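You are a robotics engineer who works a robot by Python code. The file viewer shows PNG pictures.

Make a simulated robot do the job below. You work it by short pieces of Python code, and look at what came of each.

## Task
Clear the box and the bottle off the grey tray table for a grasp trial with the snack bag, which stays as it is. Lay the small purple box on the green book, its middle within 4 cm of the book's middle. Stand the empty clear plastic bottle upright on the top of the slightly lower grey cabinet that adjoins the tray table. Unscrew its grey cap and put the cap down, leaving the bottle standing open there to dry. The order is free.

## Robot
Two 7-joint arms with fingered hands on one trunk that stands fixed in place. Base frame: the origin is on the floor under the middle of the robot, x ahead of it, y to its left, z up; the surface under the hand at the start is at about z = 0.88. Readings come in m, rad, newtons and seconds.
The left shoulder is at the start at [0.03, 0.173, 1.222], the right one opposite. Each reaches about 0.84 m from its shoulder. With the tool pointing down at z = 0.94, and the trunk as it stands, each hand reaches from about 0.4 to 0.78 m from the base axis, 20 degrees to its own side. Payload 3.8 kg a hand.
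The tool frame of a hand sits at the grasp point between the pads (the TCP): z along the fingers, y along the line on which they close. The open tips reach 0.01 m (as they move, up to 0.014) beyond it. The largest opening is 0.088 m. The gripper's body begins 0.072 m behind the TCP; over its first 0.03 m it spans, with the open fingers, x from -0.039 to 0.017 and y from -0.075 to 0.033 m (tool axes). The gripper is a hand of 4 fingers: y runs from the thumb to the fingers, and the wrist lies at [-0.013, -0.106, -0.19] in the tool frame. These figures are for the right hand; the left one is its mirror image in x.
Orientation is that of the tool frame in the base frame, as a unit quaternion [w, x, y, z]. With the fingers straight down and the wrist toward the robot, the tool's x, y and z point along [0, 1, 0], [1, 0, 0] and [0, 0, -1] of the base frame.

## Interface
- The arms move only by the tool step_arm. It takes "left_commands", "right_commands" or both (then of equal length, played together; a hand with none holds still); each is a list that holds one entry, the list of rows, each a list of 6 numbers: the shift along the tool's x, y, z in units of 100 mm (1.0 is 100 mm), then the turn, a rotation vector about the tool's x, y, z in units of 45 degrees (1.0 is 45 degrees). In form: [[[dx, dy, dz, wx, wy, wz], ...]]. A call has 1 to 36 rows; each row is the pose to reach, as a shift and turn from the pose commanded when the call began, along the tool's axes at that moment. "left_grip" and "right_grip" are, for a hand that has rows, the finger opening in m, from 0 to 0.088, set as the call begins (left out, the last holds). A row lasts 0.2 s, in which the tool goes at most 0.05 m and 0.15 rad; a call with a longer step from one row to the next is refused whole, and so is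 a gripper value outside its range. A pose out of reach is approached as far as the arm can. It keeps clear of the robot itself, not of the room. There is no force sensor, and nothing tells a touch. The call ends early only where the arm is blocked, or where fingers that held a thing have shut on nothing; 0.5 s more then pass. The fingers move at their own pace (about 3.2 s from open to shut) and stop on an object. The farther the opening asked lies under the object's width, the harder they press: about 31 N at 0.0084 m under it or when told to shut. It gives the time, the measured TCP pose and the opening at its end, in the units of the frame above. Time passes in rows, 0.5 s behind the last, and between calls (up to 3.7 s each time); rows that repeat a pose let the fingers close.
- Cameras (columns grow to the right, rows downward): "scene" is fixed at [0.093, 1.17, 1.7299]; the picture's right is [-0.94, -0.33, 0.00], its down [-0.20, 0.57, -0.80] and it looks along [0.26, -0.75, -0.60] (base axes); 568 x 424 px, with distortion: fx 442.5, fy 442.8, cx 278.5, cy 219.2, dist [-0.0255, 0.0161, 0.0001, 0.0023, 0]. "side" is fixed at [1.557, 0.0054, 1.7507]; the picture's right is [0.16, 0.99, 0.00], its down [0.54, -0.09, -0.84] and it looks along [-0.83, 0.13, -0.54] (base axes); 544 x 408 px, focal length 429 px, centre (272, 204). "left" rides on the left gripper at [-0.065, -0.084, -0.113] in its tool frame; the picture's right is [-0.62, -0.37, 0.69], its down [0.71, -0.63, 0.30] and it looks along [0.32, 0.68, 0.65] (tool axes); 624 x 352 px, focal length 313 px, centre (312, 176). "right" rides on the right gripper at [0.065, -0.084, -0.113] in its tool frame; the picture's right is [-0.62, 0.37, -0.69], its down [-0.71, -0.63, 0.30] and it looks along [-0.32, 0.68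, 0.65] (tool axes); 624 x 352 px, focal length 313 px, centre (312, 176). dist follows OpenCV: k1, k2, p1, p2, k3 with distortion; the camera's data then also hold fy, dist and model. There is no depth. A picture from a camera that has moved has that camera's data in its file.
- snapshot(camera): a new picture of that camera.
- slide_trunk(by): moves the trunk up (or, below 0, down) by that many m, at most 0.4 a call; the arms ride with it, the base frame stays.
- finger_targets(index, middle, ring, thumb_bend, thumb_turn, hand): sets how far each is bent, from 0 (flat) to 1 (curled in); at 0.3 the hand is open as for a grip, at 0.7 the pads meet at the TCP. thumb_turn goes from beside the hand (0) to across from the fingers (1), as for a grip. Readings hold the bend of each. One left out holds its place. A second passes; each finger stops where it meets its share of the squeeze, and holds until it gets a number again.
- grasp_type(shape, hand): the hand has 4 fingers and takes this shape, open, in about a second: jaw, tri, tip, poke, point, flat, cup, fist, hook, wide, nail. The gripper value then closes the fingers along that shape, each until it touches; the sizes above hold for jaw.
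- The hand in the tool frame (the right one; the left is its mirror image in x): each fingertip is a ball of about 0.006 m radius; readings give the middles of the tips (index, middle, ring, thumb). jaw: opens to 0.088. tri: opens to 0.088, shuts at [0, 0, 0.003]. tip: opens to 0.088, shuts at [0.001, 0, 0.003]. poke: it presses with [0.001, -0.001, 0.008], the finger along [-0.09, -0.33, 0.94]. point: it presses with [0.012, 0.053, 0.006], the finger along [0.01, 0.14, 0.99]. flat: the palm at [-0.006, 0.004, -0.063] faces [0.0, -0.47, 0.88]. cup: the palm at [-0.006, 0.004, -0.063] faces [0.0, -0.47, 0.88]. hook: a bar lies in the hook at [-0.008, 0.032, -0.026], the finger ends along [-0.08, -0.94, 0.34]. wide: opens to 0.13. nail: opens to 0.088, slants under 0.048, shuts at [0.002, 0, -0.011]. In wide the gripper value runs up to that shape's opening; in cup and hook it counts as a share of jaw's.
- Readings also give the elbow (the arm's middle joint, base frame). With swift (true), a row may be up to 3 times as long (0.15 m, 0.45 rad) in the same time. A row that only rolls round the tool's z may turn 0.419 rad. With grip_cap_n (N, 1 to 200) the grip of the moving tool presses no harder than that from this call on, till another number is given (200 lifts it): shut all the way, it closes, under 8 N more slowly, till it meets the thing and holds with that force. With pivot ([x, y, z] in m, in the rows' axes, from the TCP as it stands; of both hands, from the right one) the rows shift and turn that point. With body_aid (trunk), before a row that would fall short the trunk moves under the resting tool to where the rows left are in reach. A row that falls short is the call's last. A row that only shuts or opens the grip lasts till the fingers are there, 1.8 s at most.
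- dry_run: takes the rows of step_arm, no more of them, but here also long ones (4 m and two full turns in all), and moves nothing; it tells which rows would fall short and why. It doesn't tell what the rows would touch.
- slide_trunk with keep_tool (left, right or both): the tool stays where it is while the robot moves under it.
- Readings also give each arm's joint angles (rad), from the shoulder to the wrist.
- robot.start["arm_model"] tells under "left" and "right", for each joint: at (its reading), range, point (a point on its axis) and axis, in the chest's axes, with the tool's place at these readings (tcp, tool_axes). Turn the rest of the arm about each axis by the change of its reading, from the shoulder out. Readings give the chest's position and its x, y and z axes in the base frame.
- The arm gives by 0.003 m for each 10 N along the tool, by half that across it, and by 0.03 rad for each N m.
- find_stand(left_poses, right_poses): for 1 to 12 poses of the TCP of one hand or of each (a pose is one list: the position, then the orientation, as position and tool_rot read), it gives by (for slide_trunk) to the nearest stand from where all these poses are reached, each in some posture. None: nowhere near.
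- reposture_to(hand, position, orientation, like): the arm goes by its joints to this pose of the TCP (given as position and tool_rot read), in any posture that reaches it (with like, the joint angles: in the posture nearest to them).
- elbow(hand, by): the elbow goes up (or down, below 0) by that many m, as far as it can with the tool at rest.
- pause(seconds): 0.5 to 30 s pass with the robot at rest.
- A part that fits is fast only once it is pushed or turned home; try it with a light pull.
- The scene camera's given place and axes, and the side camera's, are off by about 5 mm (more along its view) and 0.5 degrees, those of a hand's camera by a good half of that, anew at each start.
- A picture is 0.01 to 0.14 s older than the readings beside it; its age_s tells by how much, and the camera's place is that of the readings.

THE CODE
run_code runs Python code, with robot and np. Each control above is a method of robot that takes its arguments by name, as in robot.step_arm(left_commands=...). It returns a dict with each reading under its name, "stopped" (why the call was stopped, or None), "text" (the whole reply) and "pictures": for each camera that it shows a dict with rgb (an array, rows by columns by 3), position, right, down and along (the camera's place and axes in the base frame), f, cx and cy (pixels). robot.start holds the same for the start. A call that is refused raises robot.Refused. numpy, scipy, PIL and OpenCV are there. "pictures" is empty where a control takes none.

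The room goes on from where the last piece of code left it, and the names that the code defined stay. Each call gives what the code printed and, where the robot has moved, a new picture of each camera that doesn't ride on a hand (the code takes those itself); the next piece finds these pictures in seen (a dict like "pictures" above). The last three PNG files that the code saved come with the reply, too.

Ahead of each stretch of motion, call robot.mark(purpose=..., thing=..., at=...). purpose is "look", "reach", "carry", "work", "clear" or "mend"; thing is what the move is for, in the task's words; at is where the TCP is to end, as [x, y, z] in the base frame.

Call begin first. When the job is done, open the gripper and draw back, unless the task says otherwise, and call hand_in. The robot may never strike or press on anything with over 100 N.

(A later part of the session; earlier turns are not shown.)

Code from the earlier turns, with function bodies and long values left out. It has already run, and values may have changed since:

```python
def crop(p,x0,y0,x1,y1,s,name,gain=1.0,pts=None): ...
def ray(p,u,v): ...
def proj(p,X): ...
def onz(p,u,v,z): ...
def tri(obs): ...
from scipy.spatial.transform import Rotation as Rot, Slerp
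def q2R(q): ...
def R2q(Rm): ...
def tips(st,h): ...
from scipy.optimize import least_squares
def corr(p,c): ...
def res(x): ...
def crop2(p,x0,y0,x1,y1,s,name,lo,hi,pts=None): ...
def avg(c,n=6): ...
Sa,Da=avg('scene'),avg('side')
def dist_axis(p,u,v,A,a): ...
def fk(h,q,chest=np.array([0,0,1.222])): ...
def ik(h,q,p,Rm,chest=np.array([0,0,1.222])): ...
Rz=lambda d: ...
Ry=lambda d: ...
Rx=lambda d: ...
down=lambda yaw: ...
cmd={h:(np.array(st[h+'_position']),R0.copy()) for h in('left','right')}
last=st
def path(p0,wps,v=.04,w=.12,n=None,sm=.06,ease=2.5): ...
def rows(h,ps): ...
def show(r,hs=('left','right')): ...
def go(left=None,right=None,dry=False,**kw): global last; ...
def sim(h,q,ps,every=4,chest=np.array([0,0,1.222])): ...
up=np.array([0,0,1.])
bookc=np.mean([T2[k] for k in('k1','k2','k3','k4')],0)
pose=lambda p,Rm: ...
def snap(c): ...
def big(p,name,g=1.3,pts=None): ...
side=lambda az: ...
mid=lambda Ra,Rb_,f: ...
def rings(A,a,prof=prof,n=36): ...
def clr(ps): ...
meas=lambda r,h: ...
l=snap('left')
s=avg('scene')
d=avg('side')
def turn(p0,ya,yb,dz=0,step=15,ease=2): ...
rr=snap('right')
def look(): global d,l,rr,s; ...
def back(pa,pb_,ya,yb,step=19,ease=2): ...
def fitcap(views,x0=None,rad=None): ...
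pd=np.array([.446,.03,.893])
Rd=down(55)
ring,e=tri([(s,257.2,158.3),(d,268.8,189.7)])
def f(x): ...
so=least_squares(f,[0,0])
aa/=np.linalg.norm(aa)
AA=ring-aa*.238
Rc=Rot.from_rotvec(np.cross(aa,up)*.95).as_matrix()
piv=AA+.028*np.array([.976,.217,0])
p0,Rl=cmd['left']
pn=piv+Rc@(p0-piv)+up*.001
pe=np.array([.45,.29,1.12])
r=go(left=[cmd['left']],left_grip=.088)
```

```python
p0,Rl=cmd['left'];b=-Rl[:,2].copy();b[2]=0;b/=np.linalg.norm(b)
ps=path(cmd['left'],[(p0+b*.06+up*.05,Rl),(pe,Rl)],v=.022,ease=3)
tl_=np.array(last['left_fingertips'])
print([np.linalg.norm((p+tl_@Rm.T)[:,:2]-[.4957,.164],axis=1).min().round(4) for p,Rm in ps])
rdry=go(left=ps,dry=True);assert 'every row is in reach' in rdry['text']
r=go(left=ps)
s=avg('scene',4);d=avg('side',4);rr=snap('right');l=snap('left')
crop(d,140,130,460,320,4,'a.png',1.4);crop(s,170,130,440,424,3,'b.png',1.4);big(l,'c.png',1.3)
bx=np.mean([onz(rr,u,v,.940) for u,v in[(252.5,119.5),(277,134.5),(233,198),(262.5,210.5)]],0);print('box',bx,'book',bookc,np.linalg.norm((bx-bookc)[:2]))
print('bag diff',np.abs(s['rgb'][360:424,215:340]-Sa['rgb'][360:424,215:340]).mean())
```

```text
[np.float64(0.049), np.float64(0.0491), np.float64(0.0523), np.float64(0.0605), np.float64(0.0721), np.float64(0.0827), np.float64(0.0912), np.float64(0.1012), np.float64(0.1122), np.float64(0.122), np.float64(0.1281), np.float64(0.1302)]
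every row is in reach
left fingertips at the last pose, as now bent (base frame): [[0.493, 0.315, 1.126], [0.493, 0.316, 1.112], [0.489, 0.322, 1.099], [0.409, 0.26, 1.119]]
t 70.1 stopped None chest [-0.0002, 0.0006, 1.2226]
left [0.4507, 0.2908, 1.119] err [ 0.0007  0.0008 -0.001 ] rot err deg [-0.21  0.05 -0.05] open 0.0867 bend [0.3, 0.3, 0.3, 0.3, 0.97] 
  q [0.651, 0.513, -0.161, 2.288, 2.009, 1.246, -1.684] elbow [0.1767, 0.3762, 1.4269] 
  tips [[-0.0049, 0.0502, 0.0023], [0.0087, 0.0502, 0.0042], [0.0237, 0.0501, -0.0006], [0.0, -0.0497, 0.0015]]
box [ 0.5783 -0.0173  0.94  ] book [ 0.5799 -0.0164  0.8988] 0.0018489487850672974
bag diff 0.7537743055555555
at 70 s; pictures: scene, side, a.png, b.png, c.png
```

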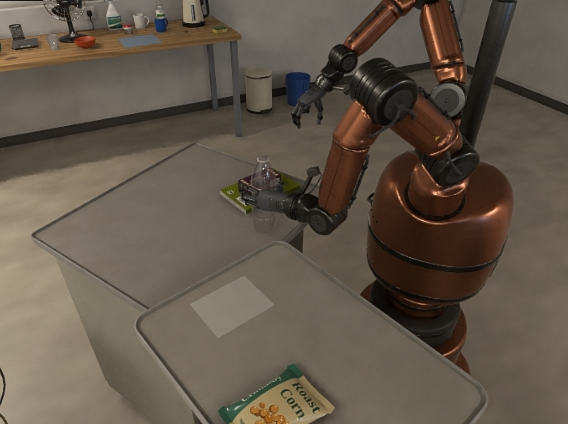

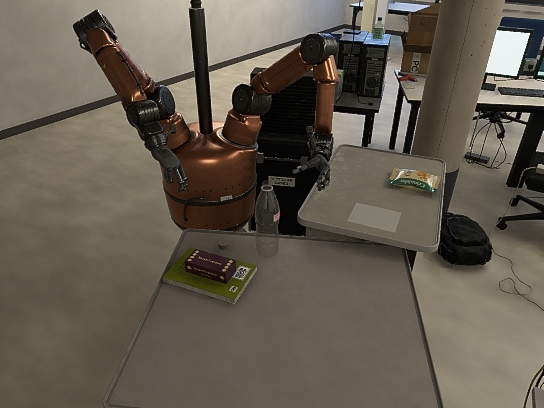

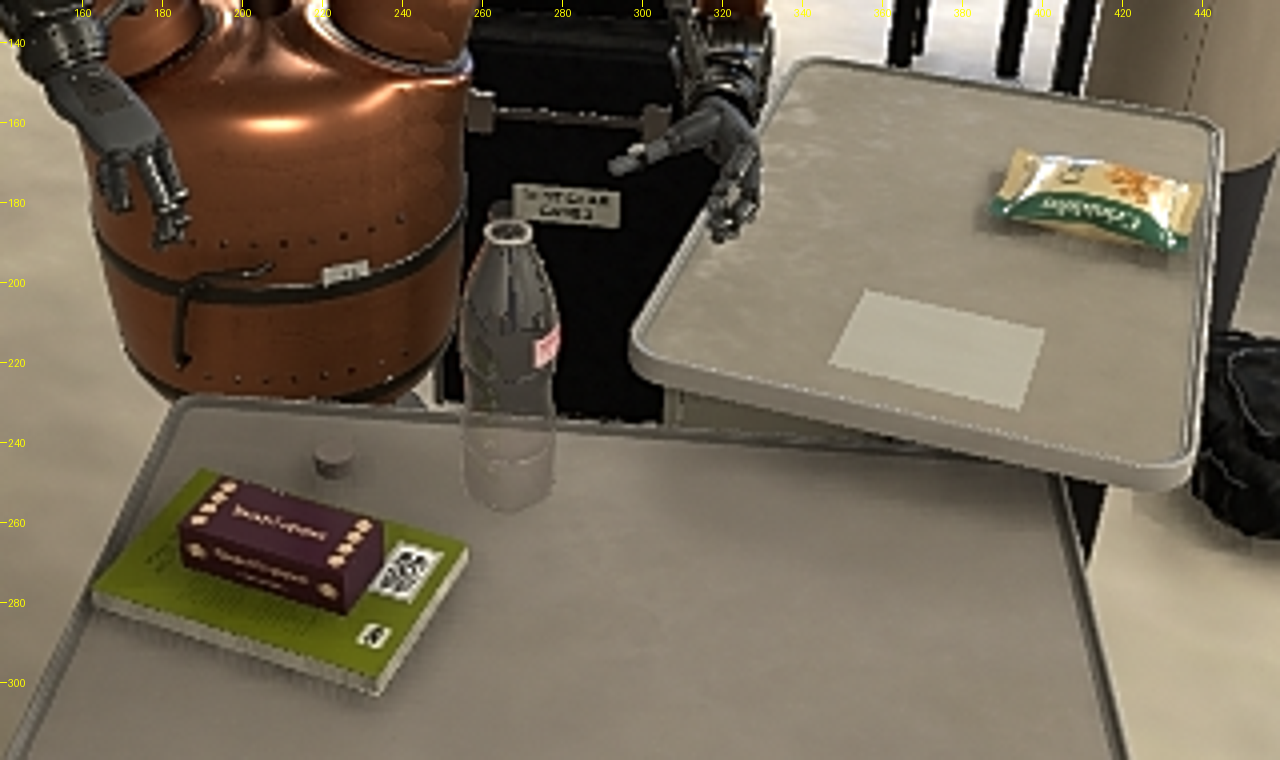

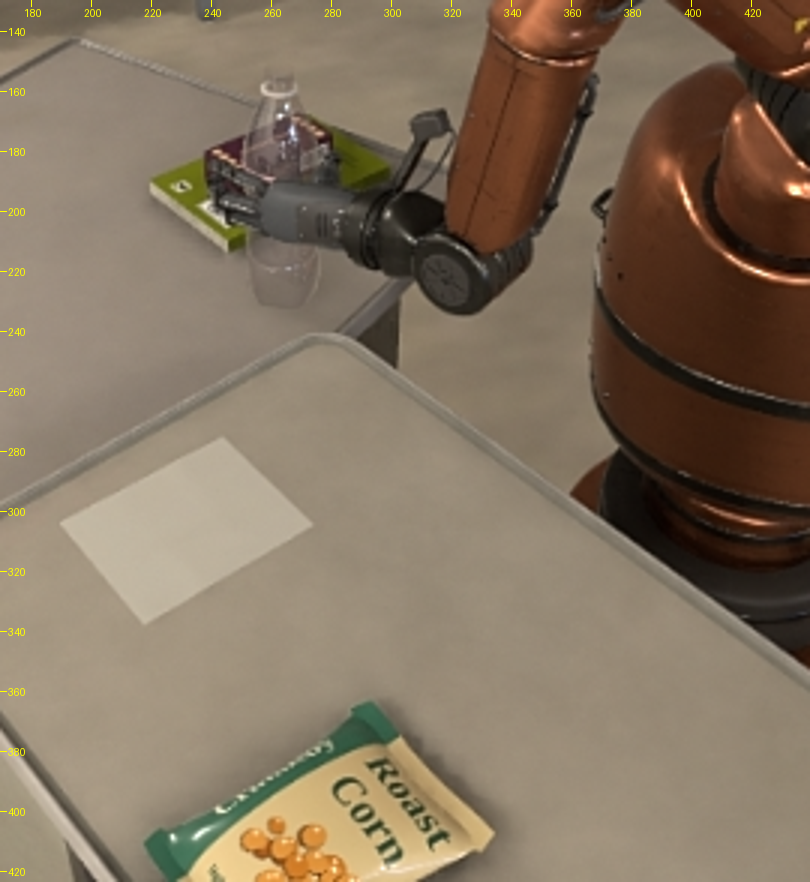

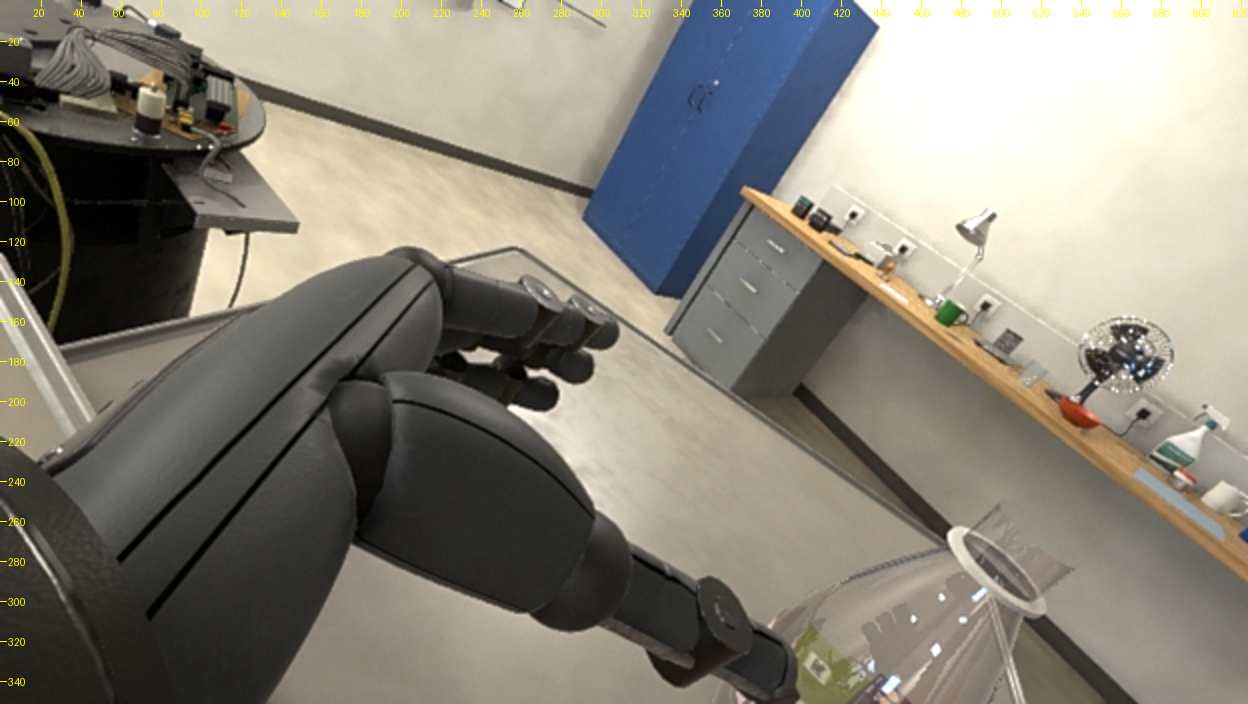

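Request:
hand_in()

```text
Handed in.
```

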